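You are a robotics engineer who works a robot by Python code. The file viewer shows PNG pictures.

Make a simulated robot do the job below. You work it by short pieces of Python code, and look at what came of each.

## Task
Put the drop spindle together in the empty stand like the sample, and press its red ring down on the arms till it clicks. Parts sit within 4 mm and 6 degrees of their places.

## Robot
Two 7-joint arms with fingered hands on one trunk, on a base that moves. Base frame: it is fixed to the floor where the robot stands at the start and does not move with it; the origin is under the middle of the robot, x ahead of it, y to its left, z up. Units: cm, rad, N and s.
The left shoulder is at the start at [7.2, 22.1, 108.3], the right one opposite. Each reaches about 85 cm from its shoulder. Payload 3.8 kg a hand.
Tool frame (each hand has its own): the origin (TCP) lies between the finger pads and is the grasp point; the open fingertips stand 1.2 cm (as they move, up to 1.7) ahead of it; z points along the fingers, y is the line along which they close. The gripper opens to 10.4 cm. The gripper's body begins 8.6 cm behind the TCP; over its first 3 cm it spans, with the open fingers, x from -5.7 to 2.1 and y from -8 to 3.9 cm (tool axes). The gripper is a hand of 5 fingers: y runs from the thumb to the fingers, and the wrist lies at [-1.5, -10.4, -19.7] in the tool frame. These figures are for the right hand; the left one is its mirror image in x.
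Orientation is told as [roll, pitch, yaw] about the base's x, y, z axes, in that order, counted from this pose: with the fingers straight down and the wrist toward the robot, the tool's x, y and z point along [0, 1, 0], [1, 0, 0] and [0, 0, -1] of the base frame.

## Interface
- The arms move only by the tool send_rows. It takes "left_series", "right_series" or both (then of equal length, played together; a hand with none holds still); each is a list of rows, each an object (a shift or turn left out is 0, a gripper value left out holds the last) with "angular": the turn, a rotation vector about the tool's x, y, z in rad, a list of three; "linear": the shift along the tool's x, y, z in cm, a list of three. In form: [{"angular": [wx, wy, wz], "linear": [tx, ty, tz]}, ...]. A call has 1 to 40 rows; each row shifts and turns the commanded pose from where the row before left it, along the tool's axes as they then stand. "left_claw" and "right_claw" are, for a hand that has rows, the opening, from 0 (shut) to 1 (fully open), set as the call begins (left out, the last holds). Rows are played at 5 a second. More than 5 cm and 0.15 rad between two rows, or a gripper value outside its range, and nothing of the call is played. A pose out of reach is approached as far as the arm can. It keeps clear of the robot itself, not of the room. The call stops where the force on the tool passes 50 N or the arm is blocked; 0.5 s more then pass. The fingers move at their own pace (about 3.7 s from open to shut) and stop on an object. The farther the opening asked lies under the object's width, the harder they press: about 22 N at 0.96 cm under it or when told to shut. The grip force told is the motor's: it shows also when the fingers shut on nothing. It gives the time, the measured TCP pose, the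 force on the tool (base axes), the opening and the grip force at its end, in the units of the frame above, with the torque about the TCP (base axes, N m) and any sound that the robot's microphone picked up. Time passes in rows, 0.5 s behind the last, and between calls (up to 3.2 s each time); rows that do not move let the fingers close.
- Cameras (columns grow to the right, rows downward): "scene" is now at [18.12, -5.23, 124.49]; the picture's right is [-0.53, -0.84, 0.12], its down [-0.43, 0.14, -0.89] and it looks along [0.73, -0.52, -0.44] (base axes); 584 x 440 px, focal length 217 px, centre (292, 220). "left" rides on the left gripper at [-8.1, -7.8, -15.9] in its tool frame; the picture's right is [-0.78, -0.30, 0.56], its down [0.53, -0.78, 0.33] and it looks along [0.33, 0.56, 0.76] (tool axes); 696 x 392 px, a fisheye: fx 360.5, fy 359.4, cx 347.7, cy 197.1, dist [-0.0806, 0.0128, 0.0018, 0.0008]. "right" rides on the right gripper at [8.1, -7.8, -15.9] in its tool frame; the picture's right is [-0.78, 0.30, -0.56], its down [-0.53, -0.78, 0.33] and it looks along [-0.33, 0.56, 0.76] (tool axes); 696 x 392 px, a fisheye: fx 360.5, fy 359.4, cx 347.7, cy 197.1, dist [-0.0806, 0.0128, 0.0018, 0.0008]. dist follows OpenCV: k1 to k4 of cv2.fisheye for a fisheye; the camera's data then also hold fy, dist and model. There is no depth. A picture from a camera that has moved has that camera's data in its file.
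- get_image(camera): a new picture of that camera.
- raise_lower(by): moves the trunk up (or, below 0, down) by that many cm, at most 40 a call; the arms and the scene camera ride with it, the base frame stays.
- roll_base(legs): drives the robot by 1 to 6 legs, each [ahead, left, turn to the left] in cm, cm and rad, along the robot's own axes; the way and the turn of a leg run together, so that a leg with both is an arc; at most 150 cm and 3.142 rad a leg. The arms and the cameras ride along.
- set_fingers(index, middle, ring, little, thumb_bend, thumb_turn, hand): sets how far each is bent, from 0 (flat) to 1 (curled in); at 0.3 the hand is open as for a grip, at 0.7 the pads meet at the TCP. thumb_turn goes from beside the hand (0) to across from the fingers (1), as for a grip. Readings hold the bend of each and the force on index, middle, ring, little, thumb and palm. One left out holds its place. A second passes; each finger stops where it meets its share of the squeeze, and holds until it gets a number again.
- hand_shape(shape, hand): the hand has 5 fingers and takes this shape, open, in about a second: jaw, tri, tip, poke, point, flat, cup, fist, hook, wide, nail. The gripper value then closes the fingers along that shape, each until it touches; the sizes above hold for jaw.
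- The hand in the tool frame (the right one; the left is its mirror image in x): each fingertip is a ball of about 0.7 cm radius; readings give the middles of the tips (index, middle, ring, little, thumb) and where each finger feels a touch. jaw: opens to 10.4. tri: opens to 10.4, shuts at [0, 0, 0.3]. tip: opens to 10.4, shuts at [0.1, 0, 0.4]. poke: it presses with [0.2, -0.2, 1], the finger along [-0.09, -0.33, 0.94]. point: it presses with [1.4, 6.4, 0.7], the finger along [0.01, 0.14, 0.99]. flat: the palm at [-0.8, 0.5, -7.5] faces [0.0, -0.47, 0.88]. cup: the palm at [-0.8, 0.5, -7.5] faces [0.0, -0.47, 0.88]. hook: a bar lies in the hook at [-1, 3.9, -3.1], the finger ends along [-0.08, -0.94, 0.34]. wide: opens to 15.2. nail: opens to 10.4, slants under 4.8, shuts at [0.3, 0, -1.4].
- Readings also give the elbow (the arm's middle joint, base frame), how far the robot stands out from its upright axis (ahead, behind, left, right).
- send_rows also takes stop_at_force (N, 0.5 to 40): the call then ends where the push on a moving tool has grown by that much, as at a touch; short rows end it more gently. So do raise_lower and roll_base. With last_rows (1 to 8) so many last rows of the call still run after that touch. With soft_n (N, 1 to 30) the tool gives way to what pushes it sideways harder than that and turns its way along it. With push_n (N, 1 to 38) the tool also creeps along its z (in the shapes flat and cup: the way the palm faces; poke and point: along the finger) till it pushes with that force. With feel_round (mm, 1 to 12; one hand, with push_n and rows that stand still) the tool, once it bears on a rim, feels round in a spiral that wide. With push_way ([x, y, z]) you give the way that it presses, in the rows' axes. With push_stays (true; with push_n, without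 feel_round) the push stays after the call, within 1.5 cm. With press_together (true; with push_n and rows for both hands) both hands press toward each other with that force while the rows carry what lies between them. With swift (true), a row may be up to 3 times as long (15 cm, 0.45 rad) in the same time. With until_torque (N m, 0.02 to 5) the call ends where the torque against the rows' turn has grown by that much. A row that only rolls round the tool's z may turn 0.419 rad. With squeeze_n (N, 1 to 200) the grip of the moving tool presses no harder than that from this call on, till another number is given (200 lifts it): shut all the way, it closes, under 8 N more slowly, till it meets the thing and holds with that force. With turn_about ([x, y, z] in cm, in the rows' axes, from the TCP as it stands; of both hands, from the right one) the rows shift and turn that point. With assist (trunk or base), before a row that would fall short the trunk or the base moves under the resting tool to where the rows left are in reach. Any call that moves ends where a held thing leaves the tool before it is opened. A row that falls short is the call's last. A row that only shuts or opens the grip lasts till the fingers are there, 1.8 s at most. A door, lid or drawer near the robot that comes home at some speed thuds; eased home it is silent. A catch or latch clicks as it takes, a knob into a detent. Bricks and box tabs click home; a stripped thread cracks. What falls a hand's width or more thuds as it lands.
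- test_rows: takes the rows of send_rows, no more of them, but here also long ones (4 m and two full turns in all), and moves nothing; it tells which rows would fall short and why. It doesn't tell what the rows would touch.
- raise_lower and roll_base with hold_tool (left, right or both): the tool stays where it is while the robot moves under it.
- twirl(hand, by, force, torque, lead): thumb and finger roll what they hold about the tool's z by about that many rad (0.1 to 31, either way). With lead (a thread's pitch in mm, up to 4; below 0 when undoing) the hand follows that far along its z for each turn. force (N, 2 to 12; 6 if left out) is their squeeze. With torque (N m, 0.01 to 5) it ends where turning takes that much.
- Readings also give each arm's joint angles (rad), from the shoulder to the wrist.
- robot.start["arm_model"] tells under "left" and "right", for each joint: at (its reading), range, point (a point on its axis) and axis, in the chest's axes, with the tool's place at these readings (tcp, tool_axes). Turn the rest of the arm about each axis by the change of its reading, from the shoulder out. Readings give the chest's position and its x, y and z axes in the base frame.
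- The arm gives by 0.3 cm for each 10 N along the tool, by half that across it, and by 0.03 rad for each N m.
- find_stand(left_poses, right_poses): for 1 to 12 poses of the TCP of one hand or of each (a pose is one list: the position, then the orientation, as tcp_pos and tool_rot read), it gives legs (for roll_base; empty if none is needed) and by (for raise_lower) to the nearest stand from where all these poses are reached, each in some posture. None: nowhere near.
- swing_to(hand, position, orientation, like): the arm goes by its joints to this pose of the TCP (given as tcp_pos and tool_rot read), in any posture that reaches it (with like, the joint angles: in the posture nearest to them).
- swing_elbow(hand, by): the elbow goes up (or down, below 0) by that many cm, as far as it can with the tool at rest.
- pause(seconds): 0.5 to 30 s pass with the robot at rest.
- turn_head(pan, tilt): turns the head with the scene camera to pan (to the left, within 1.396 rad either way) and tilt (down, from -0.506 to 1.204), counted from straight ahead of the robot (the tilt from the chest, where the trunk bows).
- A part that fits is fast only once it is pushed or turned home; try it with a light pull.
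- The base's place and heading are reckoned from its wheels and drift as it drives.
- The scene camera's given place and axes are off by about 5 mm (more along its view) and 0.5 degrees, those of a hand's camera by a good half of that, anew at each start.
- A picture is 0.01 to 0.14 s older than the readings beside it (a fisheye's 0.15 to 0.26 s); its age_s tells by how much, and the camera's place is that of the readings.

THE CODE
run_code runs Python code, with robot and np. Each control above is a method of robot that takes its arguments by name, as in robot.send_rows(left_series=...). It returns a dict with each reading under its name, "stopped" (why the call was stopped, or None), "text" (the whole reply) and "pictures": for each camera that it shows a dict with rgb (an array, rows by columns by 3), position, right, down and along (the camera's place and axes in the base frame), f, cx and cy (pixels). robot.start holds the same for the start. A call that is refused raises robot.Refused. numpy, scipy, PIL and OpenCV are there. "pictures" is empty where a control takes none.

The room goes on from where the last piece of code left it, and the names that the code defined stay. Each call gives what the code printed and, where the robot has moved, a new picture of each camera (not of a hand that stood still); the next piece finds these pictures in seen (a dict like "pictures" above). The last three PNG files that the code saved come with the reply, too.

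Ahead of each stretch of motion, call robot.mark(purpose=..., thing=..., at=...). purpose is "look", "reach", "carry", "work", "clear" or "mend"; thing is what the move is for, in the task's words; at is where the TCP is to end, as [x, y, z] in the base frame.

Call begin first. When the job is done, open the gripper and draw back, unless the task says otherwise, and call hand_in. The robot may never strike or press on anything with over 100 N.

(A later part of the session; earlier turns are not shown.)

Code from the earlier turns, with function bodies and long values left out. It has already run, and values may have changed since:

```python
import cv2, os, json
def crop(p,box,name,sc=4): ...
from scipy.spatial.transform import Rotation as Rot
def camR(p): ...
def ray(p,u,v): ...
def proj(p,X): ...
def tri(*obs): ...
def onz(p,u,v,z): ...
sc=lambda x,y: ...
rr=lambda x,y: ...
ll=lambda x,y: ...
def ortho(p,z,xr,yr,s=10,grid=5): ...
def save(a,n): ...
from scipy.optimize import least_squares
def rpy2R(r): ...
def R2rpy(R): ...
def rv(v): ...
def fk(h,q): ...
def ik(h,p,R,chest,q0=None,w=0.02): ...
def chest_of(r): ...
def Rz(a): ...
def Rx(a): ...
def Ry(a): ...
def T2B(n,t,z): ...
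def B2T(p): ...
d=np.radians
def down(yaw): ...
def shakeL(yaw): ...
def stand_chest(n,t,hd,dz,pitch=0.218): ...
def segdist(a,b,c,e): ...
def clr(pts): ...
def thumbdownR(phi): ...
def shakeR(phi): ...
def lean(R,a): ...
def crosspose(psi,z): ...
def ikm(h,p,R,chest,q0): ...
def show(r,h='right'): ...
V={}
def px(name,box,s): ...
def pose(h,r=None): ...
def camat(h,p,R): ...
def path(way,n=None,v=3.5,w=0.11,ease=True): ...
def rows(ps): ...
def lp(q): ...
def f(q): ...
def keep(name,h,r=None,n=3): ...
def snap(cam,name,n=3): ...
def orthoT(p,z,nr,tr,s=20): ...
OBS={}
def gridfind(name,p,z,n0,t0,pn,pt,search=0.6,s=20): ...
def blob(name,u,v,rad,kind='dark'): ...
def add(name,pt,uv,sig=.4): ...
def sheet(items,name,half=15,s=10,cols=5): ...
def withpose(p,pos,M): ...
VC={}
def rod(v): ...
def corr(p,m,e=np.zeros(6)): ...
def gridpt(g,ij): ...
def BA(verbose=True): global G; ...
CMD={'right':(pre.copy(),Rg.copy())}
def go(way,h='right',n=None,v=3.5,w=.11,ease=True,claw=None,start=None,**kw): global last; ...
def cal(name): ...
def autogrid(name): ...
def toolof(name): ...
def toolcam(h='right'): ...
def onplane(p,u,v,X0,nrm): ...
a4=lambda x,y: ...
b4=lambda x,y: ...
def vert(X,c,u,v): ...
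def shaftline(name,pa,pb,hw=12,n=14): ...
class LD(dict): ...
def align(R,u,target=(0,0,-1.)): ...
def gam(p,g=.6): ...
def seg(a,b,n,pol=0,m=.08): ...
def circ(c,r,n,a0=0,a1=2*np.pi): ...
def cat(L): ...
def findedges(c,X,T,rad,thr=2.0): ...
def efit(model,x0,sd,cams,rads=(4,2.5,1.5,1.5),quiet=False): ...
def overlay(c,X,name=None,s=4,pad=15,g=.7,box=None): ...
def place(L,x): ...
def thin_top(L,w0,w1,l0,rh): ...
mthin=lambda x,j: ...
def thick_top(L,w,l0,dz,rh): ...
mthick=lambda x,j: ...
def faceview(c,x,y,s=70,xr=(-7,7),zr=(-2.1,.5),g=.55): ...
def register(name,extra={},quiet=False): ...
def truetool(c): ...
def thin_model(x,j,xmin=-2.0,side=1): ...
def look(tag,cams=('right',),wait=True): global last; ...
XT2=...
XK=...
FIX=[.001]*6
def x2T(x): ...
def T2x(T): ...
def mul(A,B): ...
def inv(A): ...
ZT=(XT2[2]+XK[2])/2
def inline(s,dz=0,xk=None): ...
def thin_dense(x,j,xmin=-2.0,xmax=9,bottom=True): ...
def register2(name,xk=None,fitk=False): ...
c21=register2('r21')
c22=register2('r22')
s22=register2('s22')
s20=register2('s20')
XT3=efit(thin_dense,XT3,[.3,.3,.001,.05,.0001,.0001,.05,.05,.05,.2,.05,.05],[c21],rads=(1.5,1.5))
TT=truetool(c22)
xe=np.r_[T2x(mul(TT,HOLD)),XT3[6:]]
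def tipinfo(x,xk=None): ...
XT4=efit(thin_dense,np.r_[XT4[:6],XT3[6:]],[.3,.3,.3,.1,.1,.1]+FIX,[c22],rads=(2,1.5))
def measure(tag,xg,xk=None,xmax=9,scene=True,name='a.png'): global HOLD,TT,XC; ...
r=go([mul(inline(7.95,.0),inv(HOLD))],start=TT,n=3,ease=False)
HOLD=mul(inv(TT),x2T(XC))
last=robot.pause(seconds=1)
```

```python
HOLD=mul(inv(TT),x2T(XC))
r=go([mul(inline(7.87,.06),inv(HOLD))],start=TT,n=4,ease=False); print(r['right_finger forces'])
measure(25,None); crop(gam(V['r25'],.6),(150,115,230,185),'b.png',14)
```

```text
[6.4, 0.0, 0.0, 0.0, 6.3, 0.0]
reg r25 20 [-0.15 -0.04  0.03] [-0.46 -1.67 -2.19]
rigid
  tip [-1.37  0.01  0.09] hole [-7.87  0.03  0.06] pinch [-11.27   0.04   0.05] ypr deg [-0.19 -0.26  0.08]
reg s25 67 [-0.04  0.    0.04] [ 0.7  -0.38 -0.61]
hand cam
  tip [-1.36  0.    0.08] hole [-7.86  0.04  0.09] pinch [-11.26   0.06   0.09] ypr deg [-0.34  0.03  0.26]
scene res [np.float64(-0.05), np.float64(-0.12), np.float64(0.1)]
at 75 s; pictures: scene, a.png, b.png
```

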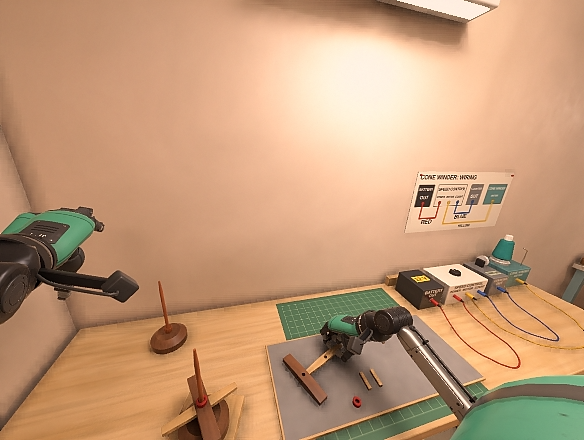

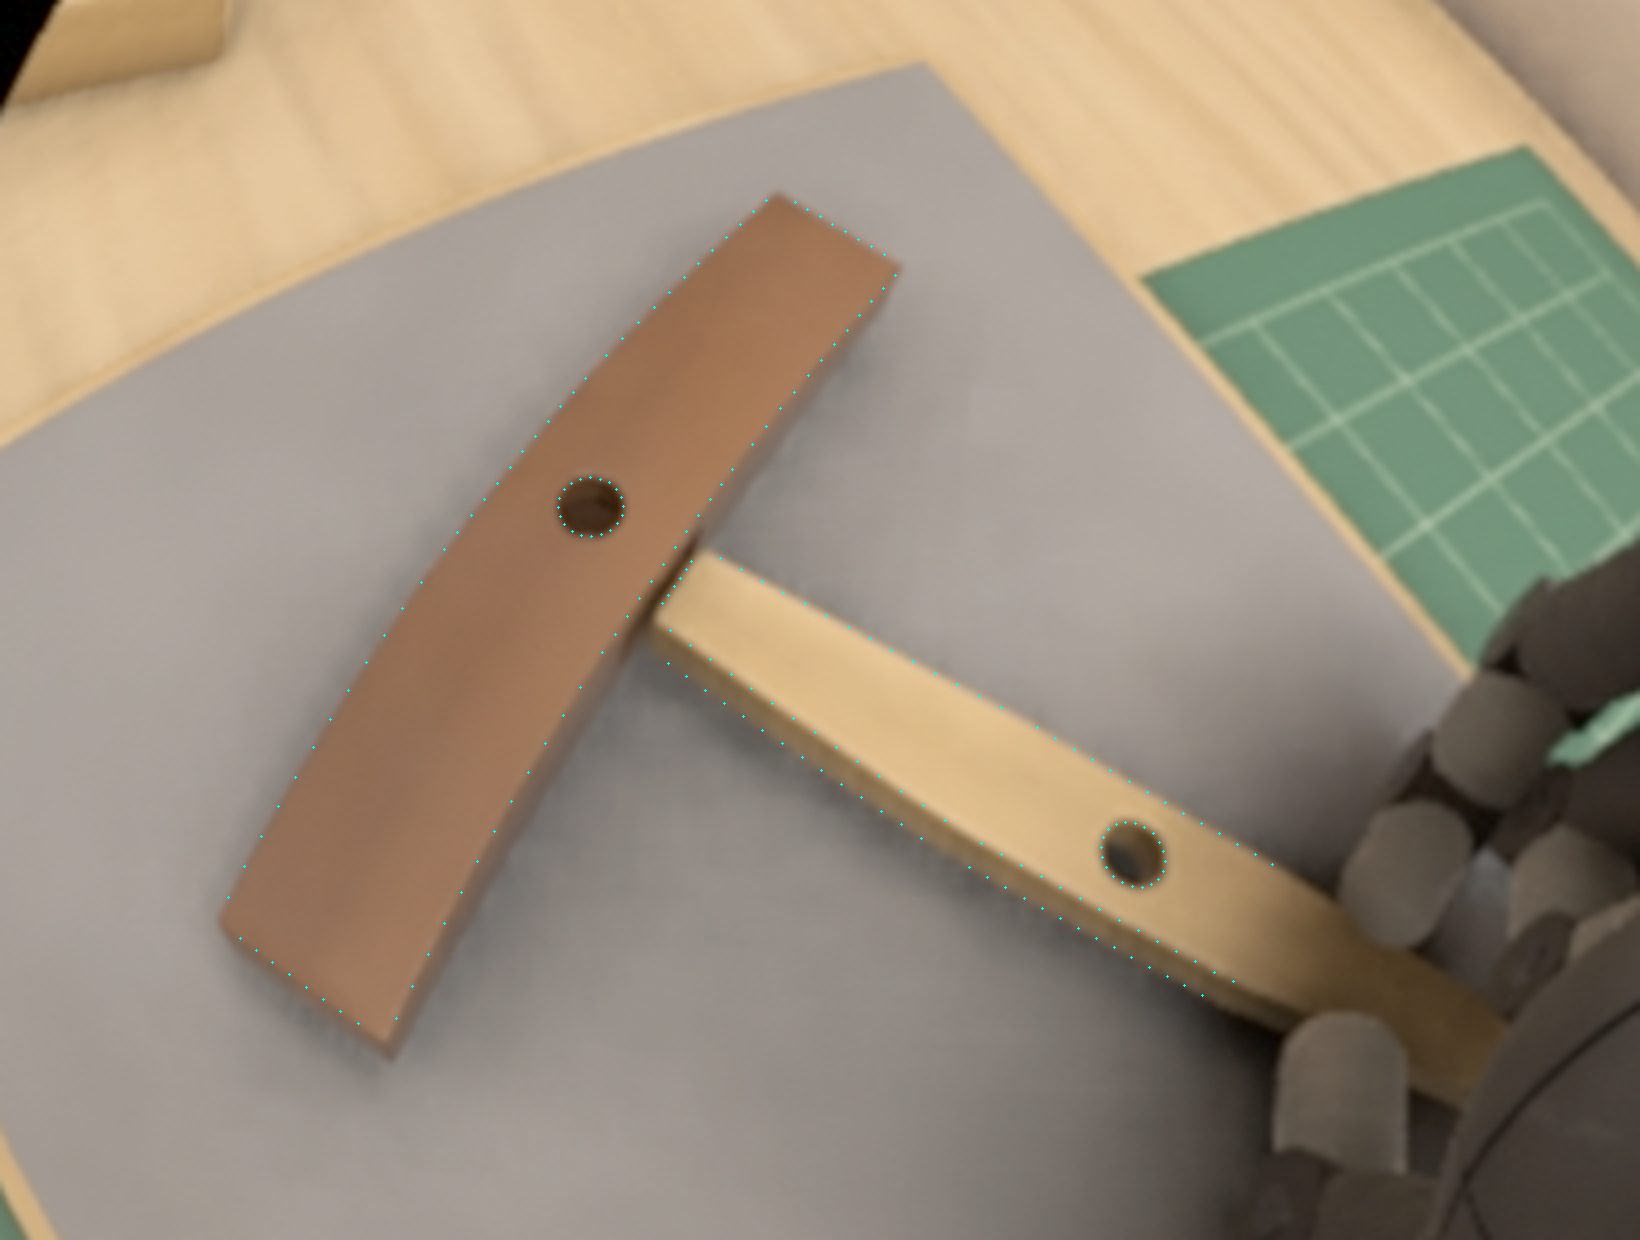

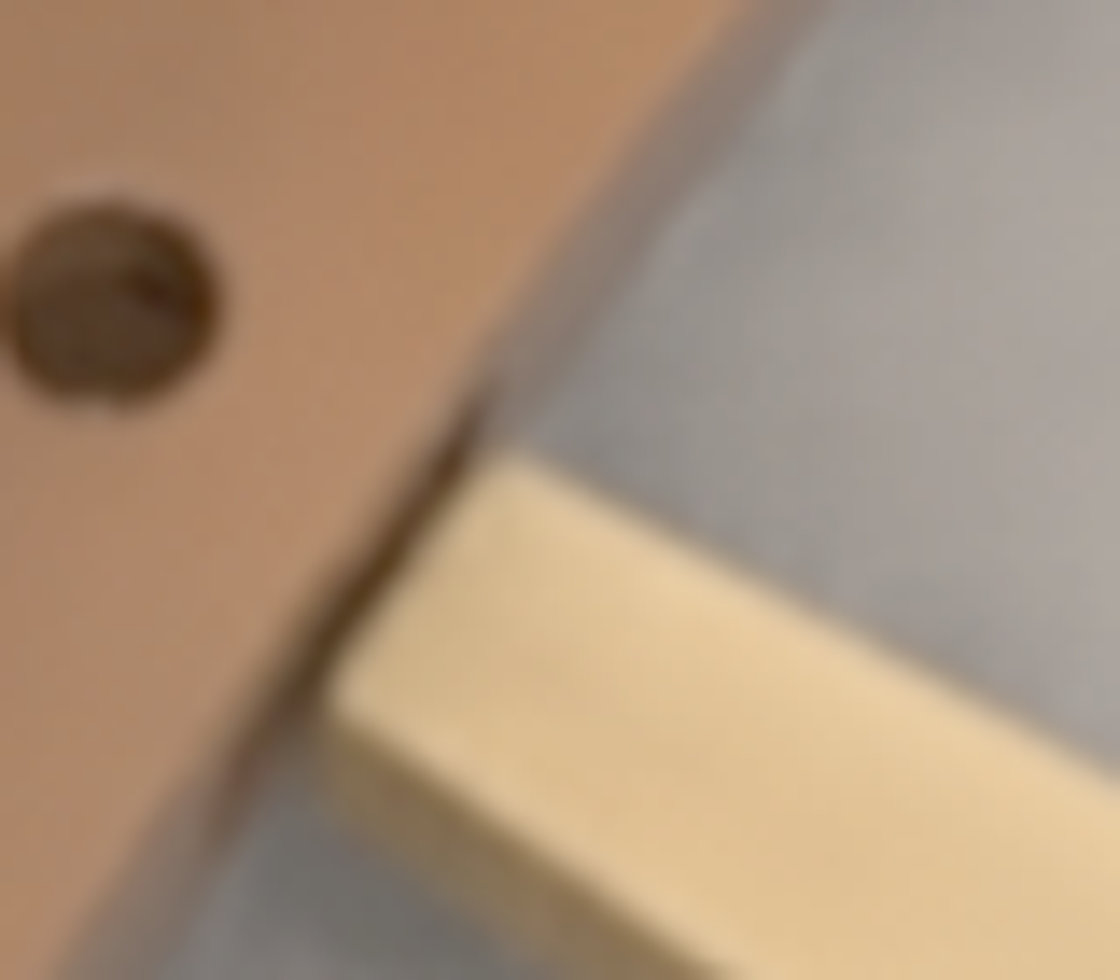

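```python
HOLD=mul(inv(TT),x2T(XC))
robot.mark(purpose='work',thing='light arm through the dark arm',at=[float(x) for x in mul(inline(0),inv(HOLD))[0]])
ax=inline(0)[1][:,0]
r=go([(TT[0]+ax*.25,TT[1]),(TT[0]+ax*1.1+[0,0,-.14],TT[1])],start=TT,n=8,ease=False); print(r['right_finger forces'])
look(26,('right','scene')); c=register('r26')
xk=efit(mthick,XK,[.5,.5,.05,.05,.001,.001]+FIX[:5],[c],rads=(12,6,3,1.5)); print(Rz(XK[3]+np.pi/2).T@(xk[:3]-XK[:3]),np.degrees(xk[3]-XK[3]))
overlay(c,mthick(XK,0)[0],'a.png',4,box=(10,10,420,320))
```

```text
[6.3, 0.1, 0.0, 0.1, 6.4, 0.1]
reg r26 19 [-0.18  0.12  0.05] [ 0.89 -0.29  0.  ] rms 0.11
fit [59.834, -44.665, 87.538, 0.123, 0.0, 0.0, 6.514, 1.204, 1.735, 0.406, 0.415] 
  sd [0.005, 0.003, 0.011, 0.001, 0.001, 0.001, 0.001, 0.002, 0.001, 0.001, 0.001] med px 0.1 [105]
[0.02 0.01 0.02] -0.16091391647428988
at 77 s; pictures: scene, right, a.png
```

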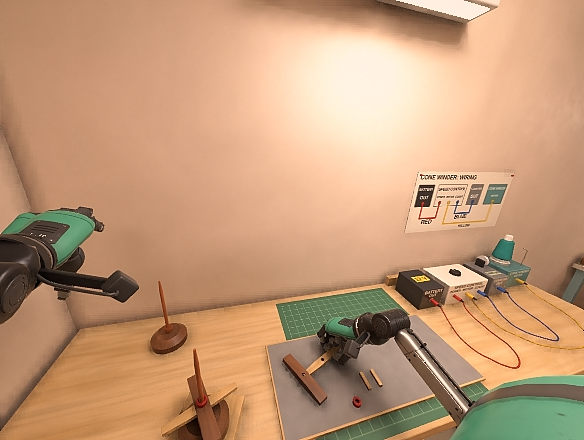

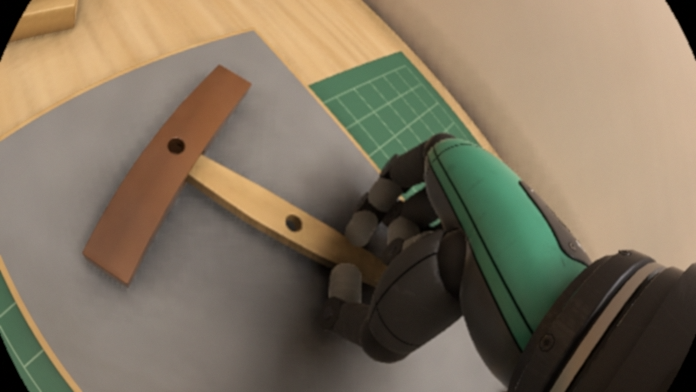

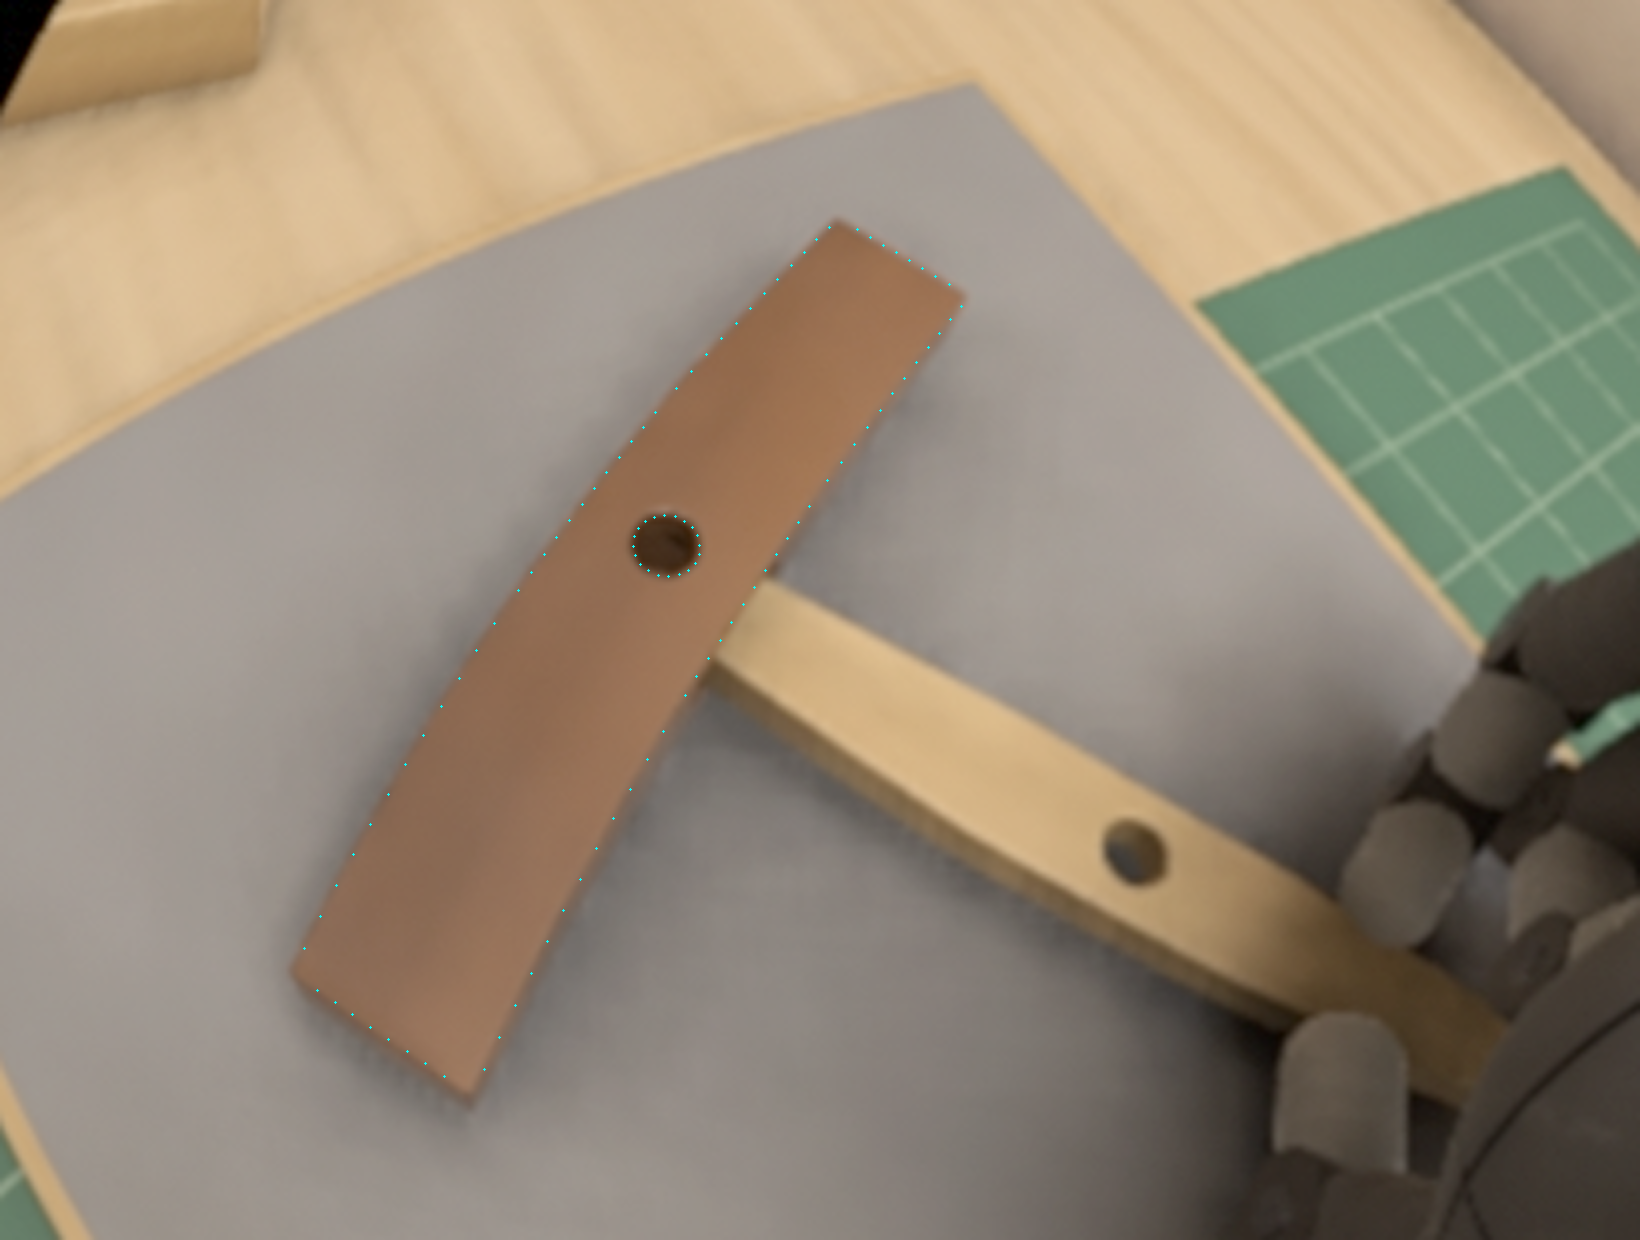

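```python
c=register2('r26'); TT=truetool(c); tipinfo(T2x(mul(TT,HOLD)))
r=go([mul(inline(6,.03),inv(HOLD)),mul(inline(2.6,.03),inv(HOLD))],start=TT,v=.45); print(r['right_finger forces'])
look(27,('right','scene')); c=register('r27'); TT=truetool(c)
xk=efit(mthick,XK,[.5,.5,.05,.05,.001,.001]+FIX[:5],[c],rads=(12,6,3,1.5)); print(Rz(XK[3]+np.pi/2).T@(xk[:3]-XK[:3]),np.degrees(xk[3]-XK[3]))
xe=np.r_[T2x(mul(TT,HOLD)),XT3[6:]]; tipinfo(xe,xk)
overlay(c,np.vstack([thin_model(xe,0)[0],mthick(XK,0)[0]]),'a.png',4,box=(80,60,420,380))
```

```text
reg r26 19 [-0.17  0.1  -0.02] [ 0.92 -1.88  0.51]
  tip [-0.27  0.01 -0.07] hole [-6.77  0.05 -0.06] pinch [-10.17   0.07  -0.06] ypr deg [-0.32  0.07  0.31]
[6.3, 0.0, 0.0, 0.1, 6.3, 0.1]
reg r27 9 [-0.06  0.05  0.06] [-0.03 -0.35 -3.29] rms 0.12
fit [59.867, -44.638, 87.558, 0.148, 0.0, -0.0, 6.514, 1.19, 1.735, 0.406, 0.415] 
  sd [0.006, 0.002, 0.012, 0.001, 0.001, 0.001, 0.001, 0.003, 0.001, 0.001, 0.001] med px 0.19 [107]
[ 0.05 -0.02  0.04] 1.2602813097232137
  tip [ 3.86 -0.02  0.08] hole [-2.63  0.11  0.08] pinch [-6.03  0.18  0.08] ypr deg [-1.17  0.01 -0.27]
at 80 s; pictures: scene, right, a.png
```

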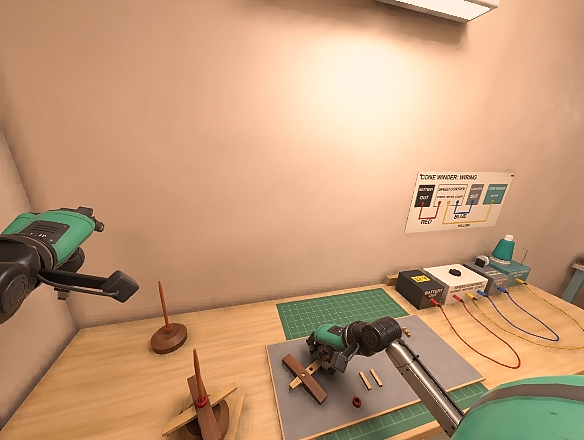

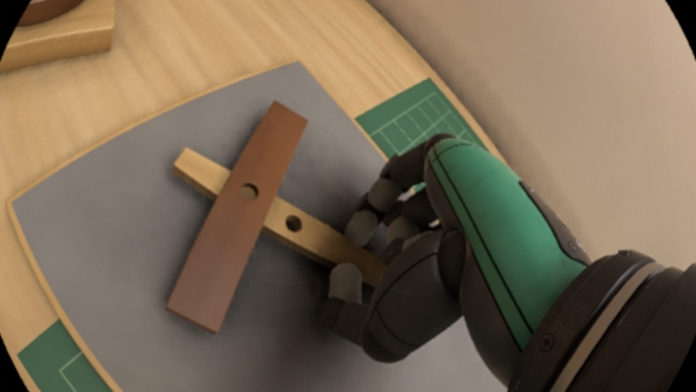

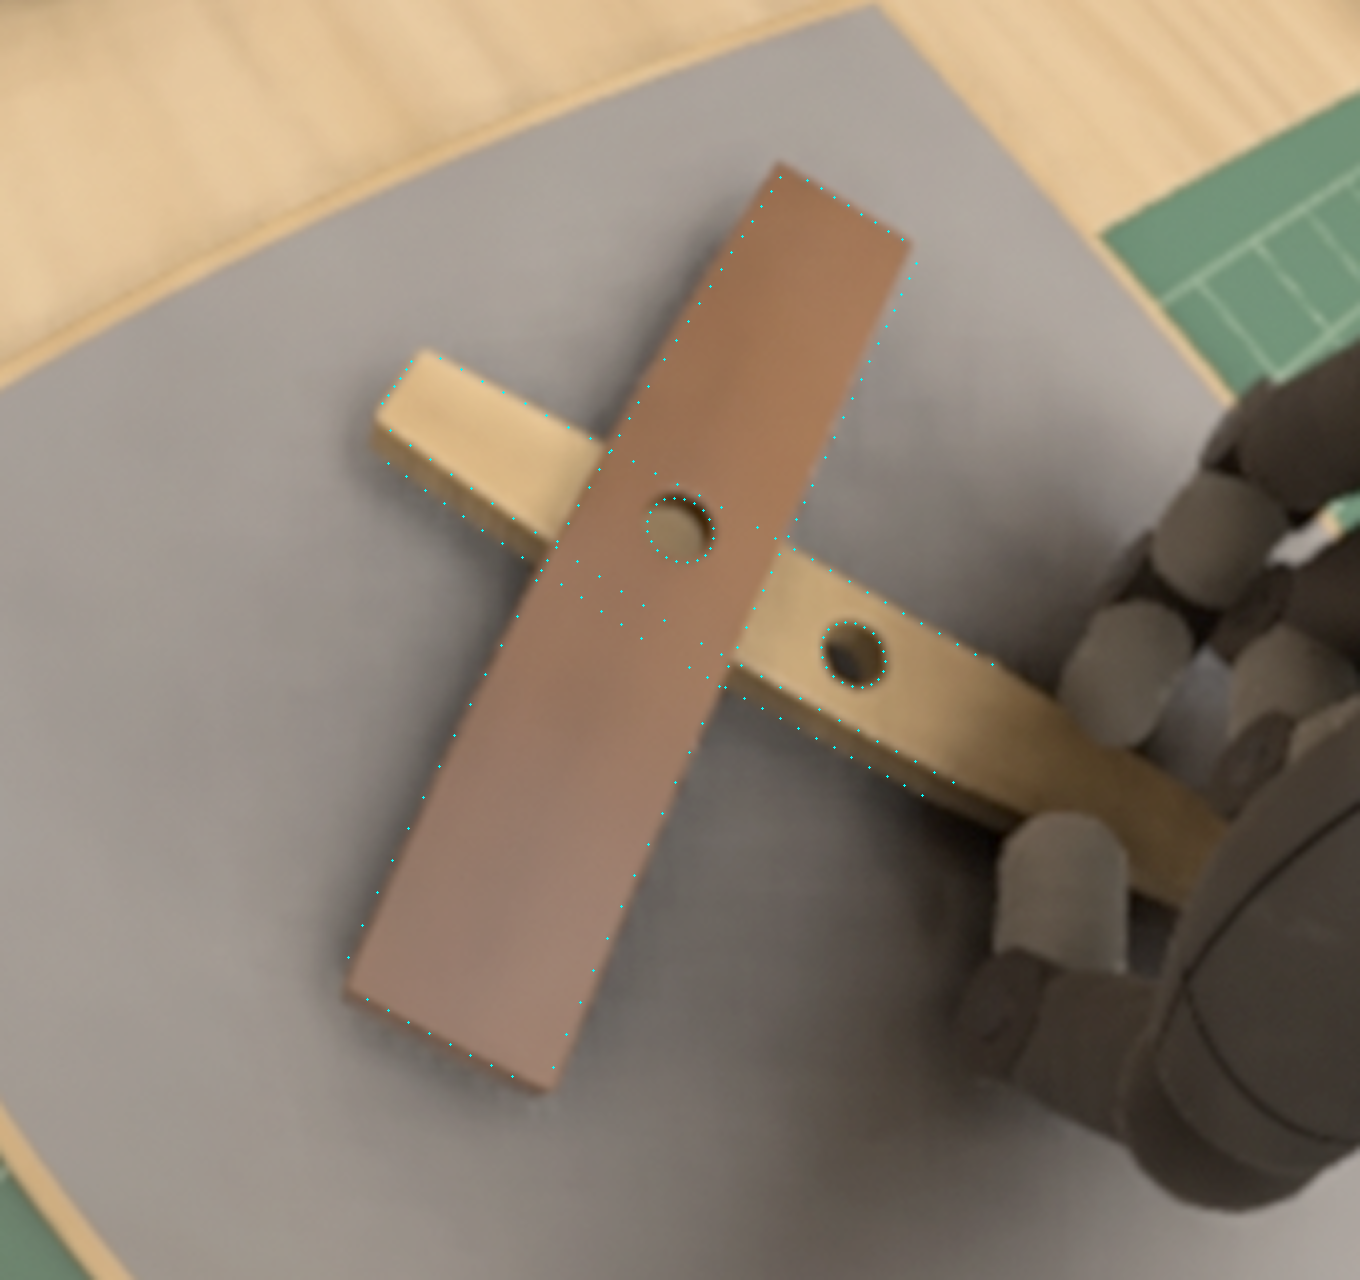

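```python
xk2=xk.copy(); xk2[3]=XK[3]+d(.6)
r=go([mul(inline(2.2,.05,xk2),inv(HOLD)),mul(inline(0,.04,xk2),inv(HOLD))],start=TT,v=.4); print(r['right_finger forces'],[k for k in r if 'sound' in k.lower() or 'hear' in k.lower()])
def crossfit(tag,xk,free=False,name='a.png',reg=True):
    global TT,XC,XKC
    c=register('r%s'%tag) if reg else cal('r%s'%tag); TT=truetool(c)
    xe=np.r_[T2x(mul(TT,HOLD)),XT3[6:]]
    if xk is None: xk=np.r_[T2x(mul(TT,HOLDK)),XK[6:]]
    XKC=efit(mthick,xk,([.5,.5,.5,.1,.1,.1] if free else [.5,.5,.05,.05,.001,.001])+FIX[:5],[c],rads=(10,6,3,1.5))
    XC=efit(lambda x,j:thin_dense(x,j,xmin=2.1),xe,[.03,.05,.05,.03,.03,.02]+FIX,[c],rads=(4,2,1.5))
    overlay(c,np.vstack([thin_model(XC,0)[0],mthick(XKC,0)[0]]),name,4,box=(120,80,440,392))
    T=mul(inv(x2T(XKC)),x2T(XC)); print('thin in thick',T[0],np.degrees(T2x(T)[3:]))
look(28,('right','scene')); crossfit(28,xk,reg=False)
crop(gam(V['r28'],.5),(265,185,325,245),'b.png',14); crop(V['s28'],(270,330,370,420),'c.png',9)
```

```text
[6.1, 0.0, 0.1, 0.0, 6.3, 0.0] []
fit [60.144, -44.232, 87.605, 0.124, -0.005, 0.0, 6.514, 1.189, 1.735, 0.406, 0.415] 
  sd [0.007, 0.003, 0.016, 0.001, 0.002, 0.001, 0.001, 0.001, 0.001, 0.001, 0.001] med px 0.16 [100]
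fit [59.683, -44.807, 87.156, 1.816, -0.263, 0.034, 6.477, 0.89, 0.589, 1.974, 0.423, 0.691] 
  sd [0.028, 0.027, 0.049, 0.011, 0.019, 0.007, 0.001, 0.001, 0.001, 0.001, 0.001, 0.001] med px 0.24 [94]
thin in thick [-0.53 -0.51 -0.45] [ 96.9  -15.09   2.26]
at 83 s; pictures: scene, right, a.png, b.png, c.png
```

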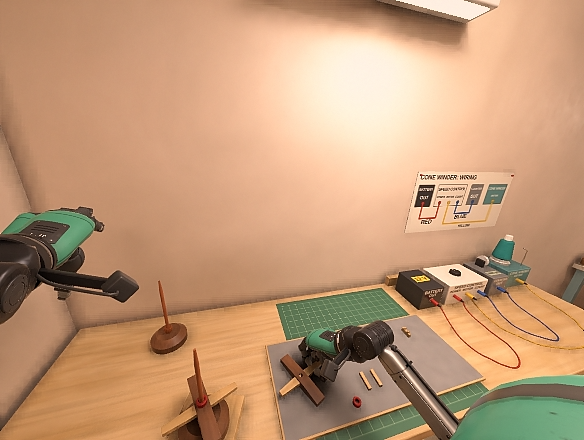

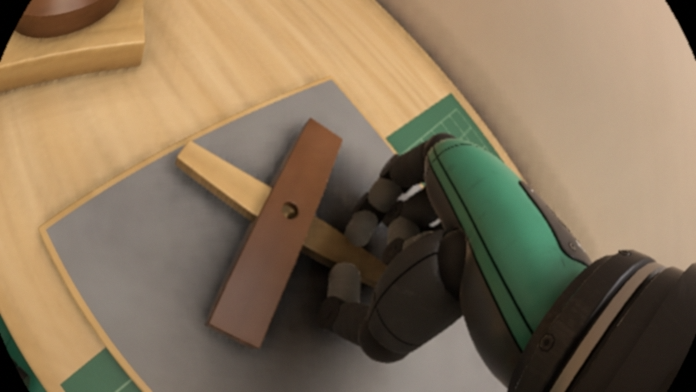

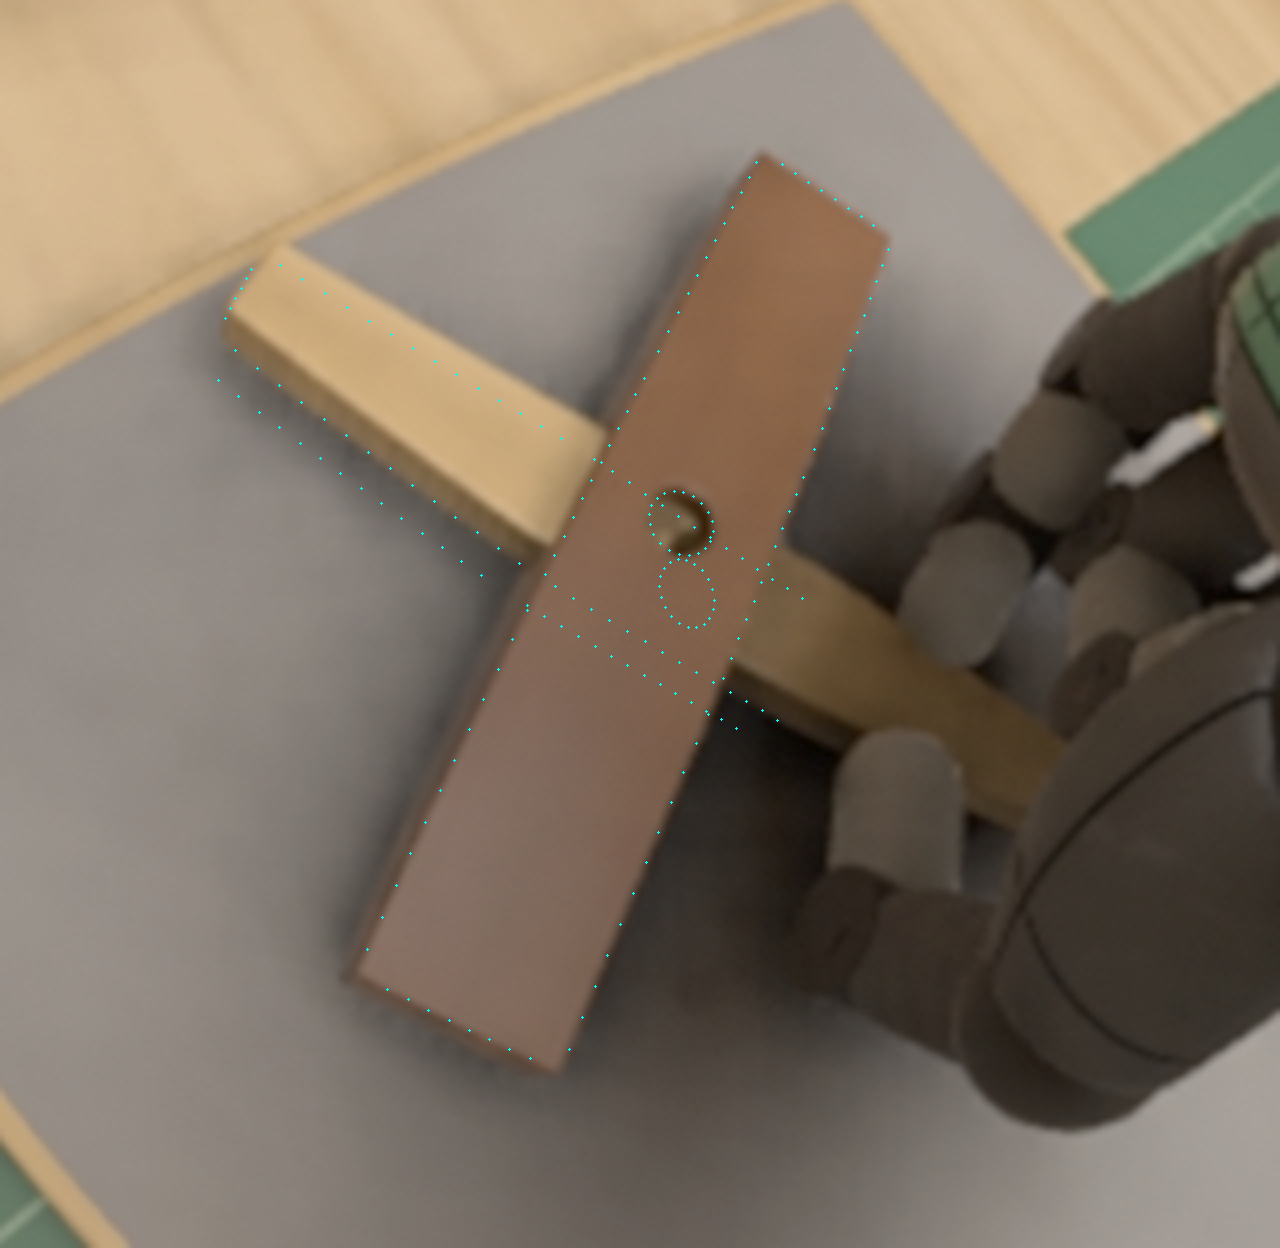

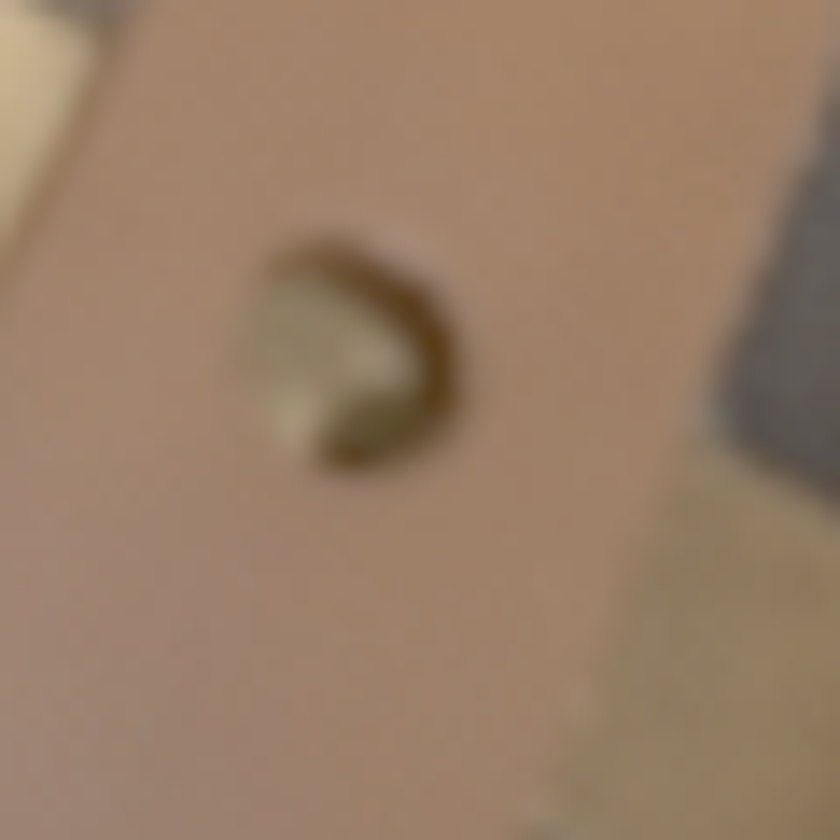

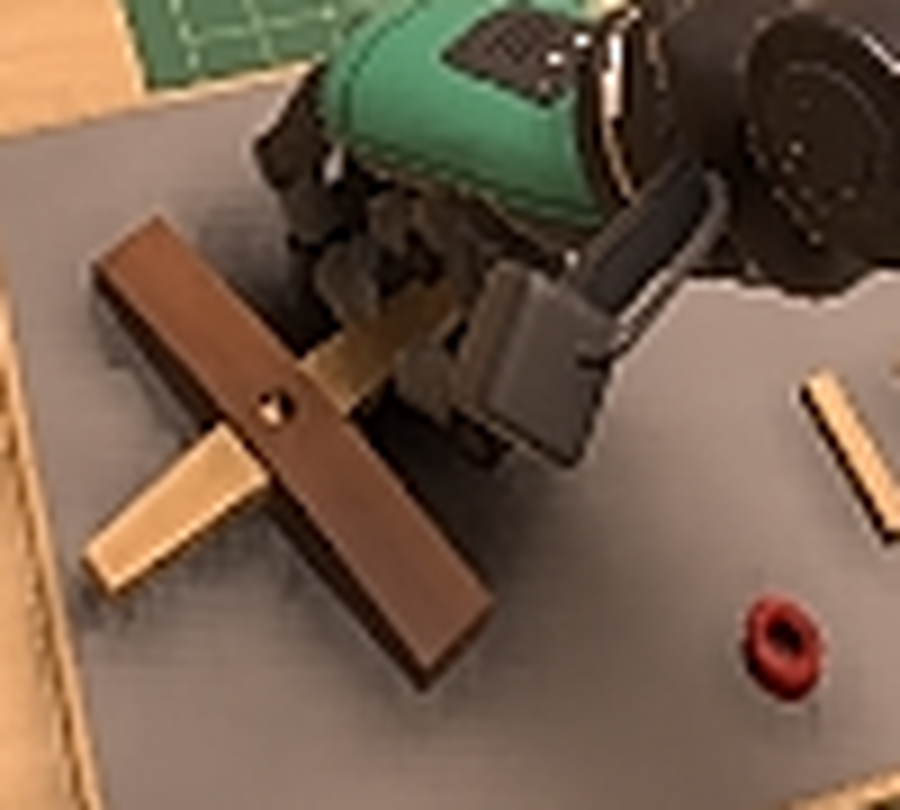

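```python
def mat_model(x,j=0):
    return place([seg([0,0,0],[-x[6],0,0],40,m=.02),seg([0,0,0],[0,-7,0],16),seg([-x[6],0,0],[-x[6],-8,0],16)],x)
cr=onz(VC['r27'],299,62.5,85.85); cr2=onz(VC['r27'],11,204,85.85)
XM=efit(mat_model,[*cr,G[3],0,0,np.linalg.norm(cr-cr2)],[.3,.3,.2,.01,1e-4,1e-4,.4],[VC[k] for k in('r20','r21','r22','r25','r26','r27','r2')],rads=(2,1.5,1.2))
def register3(name,rads=(3,2,1.2)):
    c0=c=cal(name); X,T=mat_model(XM); e=np.zeros(6); sdv=np.array([.1]*3+[.002]*3)
    for rad in rads:
        E=findedges(c,X,T,rad)
        s=least_squares(lambda e:np.r_[((proj(corr(c0,np.zeros(6),e),X)-E[0])*E[1]).sum(1)[E[2]]/.2,e/sdv],e,loss='cauchy',x_scale=sdv); e=s.x; c=corr(c0,np.zeros(6),e)
    print('reg',name,e[:3],e[3:]*1000,np.median(np.abs(s.fun[:-6]))*.2); VC[name]=c; return c
def cross_model(x,j=0):
    # x[:6] dark arm, x[6:12] light arm relative to its centred place
    A=mthick(np.r_[x[:6],XK[6:]],0)
    Tt=mul(x2T(x),mul((np.array([0,0,ZT-XK[2]]),Rz(np.pi/2)),x2T(x[6:12]))); xt=np.r_[T2x(Tt),XT3[6:]]
    B=thin_dense(xt,0,xmin=1.7); C=place([seg([-1.55,s*.89,0],[-1.97,s*.89,0],5) for s in(1,-1)]+[seg([-1.97,s*.89,0],[-2.6,s*.848,0],6) for s in(1,-1)],xt)
    return cat([A,B,C])
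c=register3('r28'); TT=truetool(c); print('tool err',TT[0]-CMD['right'][0],Rot.from_matrix(TT[1]@CMD['right'][1].T).as_rotvec()*1000)
XKC=efit(mthick,XKC,[.5,.5,.2,.05,.02,.02]+FIX[:5],[c],rads=(4,2,1.5))
XX=efit(cross_model,np.r_[XKC[:6],-.45,0,0,0,0,0],[.3,.3,.2,.05,.02,.02,.5,.03,.03,.02,.02,.01],[c],rads=(4,2.5,1.5))
overlay(c,np.vstack([cross_model(XX)[0],mat_model(XM)[0]]),'a.png',4,box=(20,60,420,392))
tipinfo(T2x(mul(TT,HOLD)),XX)
```

```text
fit [72.565, -41.463, 85.773, -0.301, -0.0, 0.0, 21.69] 
  sd [0.018, 0.007, 0.013, 0.0, 0.0, 0.0, 0.017] med px 0.1 [38, 38, 50, 50, 56, 60, 69]
reg r28 [-0.08  0.09 -0.03] [-0.01  4.29  0.53] 0.015848237554964867
tool err [-0.05 -0.01  0.03] [-1.32  7.84  7.11]
fit [59.998, -44.134, 87.543, 0.124, -0.001, 0.009, 6.514, 1.189, 1.735, 0.407, 0.416] 
  sd [0.007, 0.003, 0.017, 0.001, 0.002, 0.008, 0.001, 0.001, 0.001, 0.001, 0.001] med px 0.16 [100]
fit [59.995, -44.132, 87.554, 0.124, 0.001, 0.011, -0.509, 0.103, 0.067, 0.004, -0.033, 0.002] 
  sd [0.007, 0.003, 0.017, 0.001, 0.002, 0.007, 0.013, 0.027, 0.045, 0.005, 0.011, 0.005] med px 0.1 [242]
  tip [6.01 0.38 0.07] hole [-0.49  0.26  0.07] pinch [-3.89  0.19  0.07] ypr deg [1.13 0.01 0.46]
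at 83 s; pictures: a.png
```

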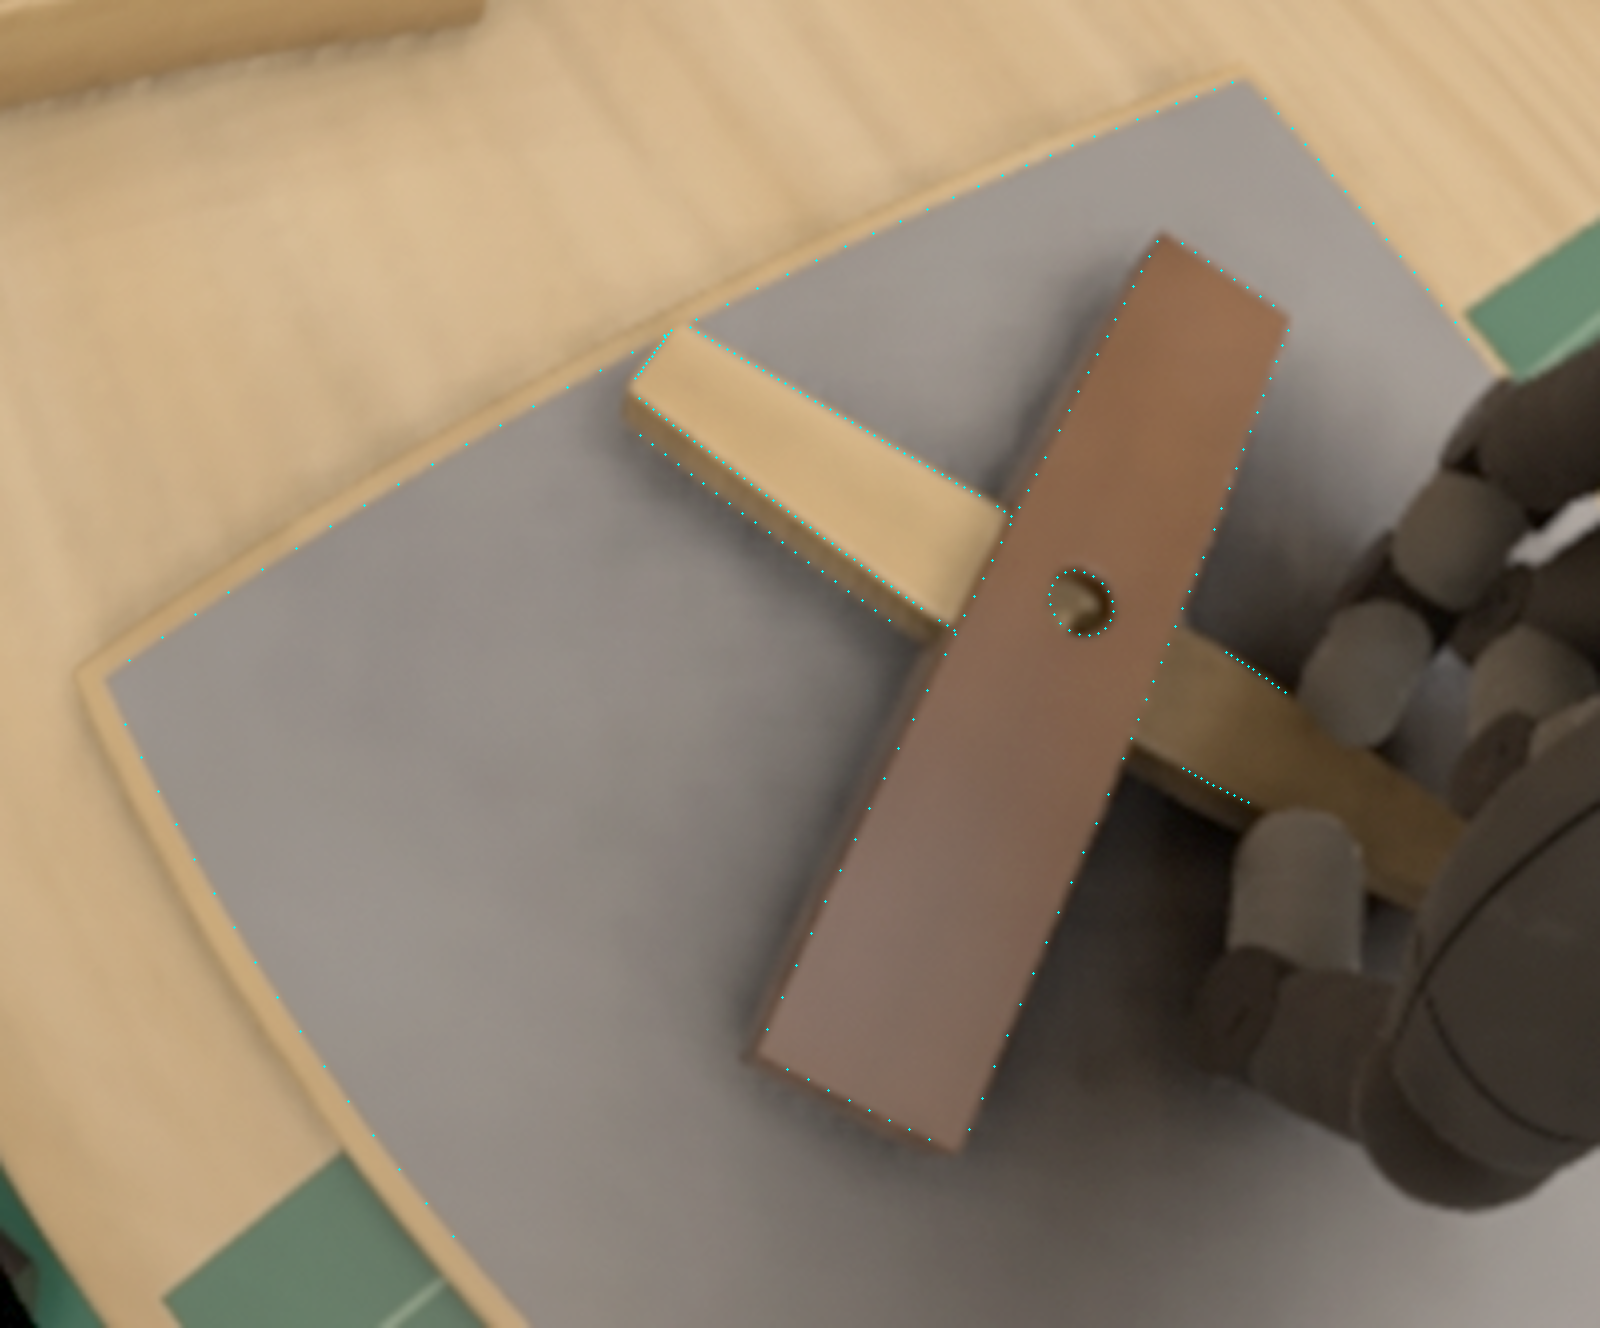

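```python
s28=register2('s28',np.r_[XX[:6],XK[6:]])
def cross_j(x,j):
    X,T=cross_model(x)
    if j>0: m=np.ones(len(X),bool); m[:108]=False; m[-43:]=False; return X[m],T[m]
    return X,T
XX2=efit(cross_j,XX,[.01,.01,.01,.002,.002,.005,.5,.2,.2,.05,.05,.02],[c,s28],rads=(1.5,1.2,1.2))
xt=np.r_[T2x(mul(x2T(XX2),mul((np.array([0,0,ZT-XK[2]]),Rz(np.pi/2)),x2T(XX2[6:12])))),XT3[6:]]; tipinfo(xt,XX2)
print('pinch in tool now',mul(inv(TT),x2T(xt))[0]+mul(inv(TT),x2T(xt))[1]@[-3.4,0,0],'before',HOLD[0]+HOLD[1]@[-3.4,0,0])
overlay(s28,cross_j(XX2,1)[0][::2],'a.png',16,box=(272,350,332,412))
ims=[cv2.resize(gam(V[k],.6)[130:300,165:395],None,fx=3,fy=3,interpolation=cv2.INTER_CUBIC) for k in('r21','r22','r27','r28')]
save(np.vstack([np.hstack(ims[:2]),np.hstack(ims[2:])]),'b.png'); show(last)
```

```text
reg s28 90 [-0.03 -0.15  0.12] [1.99 0.58 0.74]
fit [59.996, -44.133, 87.555, 0.124, 0.001, 0.012, -0.484, 0.084, 0.035, -0.006, -0.016, -0.004] 
  sd [0.004, 0.002, 0.008, 0.001, 0.001, 0.004, 0.006, 0.025, 0.041, 0.004, 0.008, 0.004] med px 0.1 [241, 99]
  tip [6.02 0.05 0.25] hole [-0.48  0.08  0.07] pinch [-3.88  0.1  -0.03] ypr deg [-0.33 -1.57 -0.17]
pinch in tool now [ 0.32 -0.06 -1.29] before [ 0.31 -0.14 -1.39]
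stopped: None t 83.0
  tcp_pos [60.65, -48.16, 85.72]
  tool_rot [0.051, -0.069, 0.125]
  contact_force [0.3, -0.2, 0.0]
  ft_torque [0.0, 0.02, 0.0]
  grip_width 1.06
  finger_force 6.0
  finger forces [6.2, 0.0, 0.0, 0.1, 6.1, 0.1]
  fingertips [[0.3, 1.24, -1.27], [-0.82, -0.16, -5.89], [-2.52, -0.46, -6.46], [-3.64, -0.6, -7.17], [0.25, -1.5, -1.52]]
  joint angles [-0.271, 0.456, 0.326, 2.178, 0.681, -1.197, -0.096]
  elbow [17.78, -51.13, 95.99]
  + left_mean force [0.01, -0.18, -0.18]
  + right_mean force [0.32, -0.55, 0.09]
  + right_touch [[0.3, 0.66, -1.35], None, None, None, [0.18, -0.95, -1.29]]
  + stops so far 2
at 83 s; pictures: a.png, b.png
```

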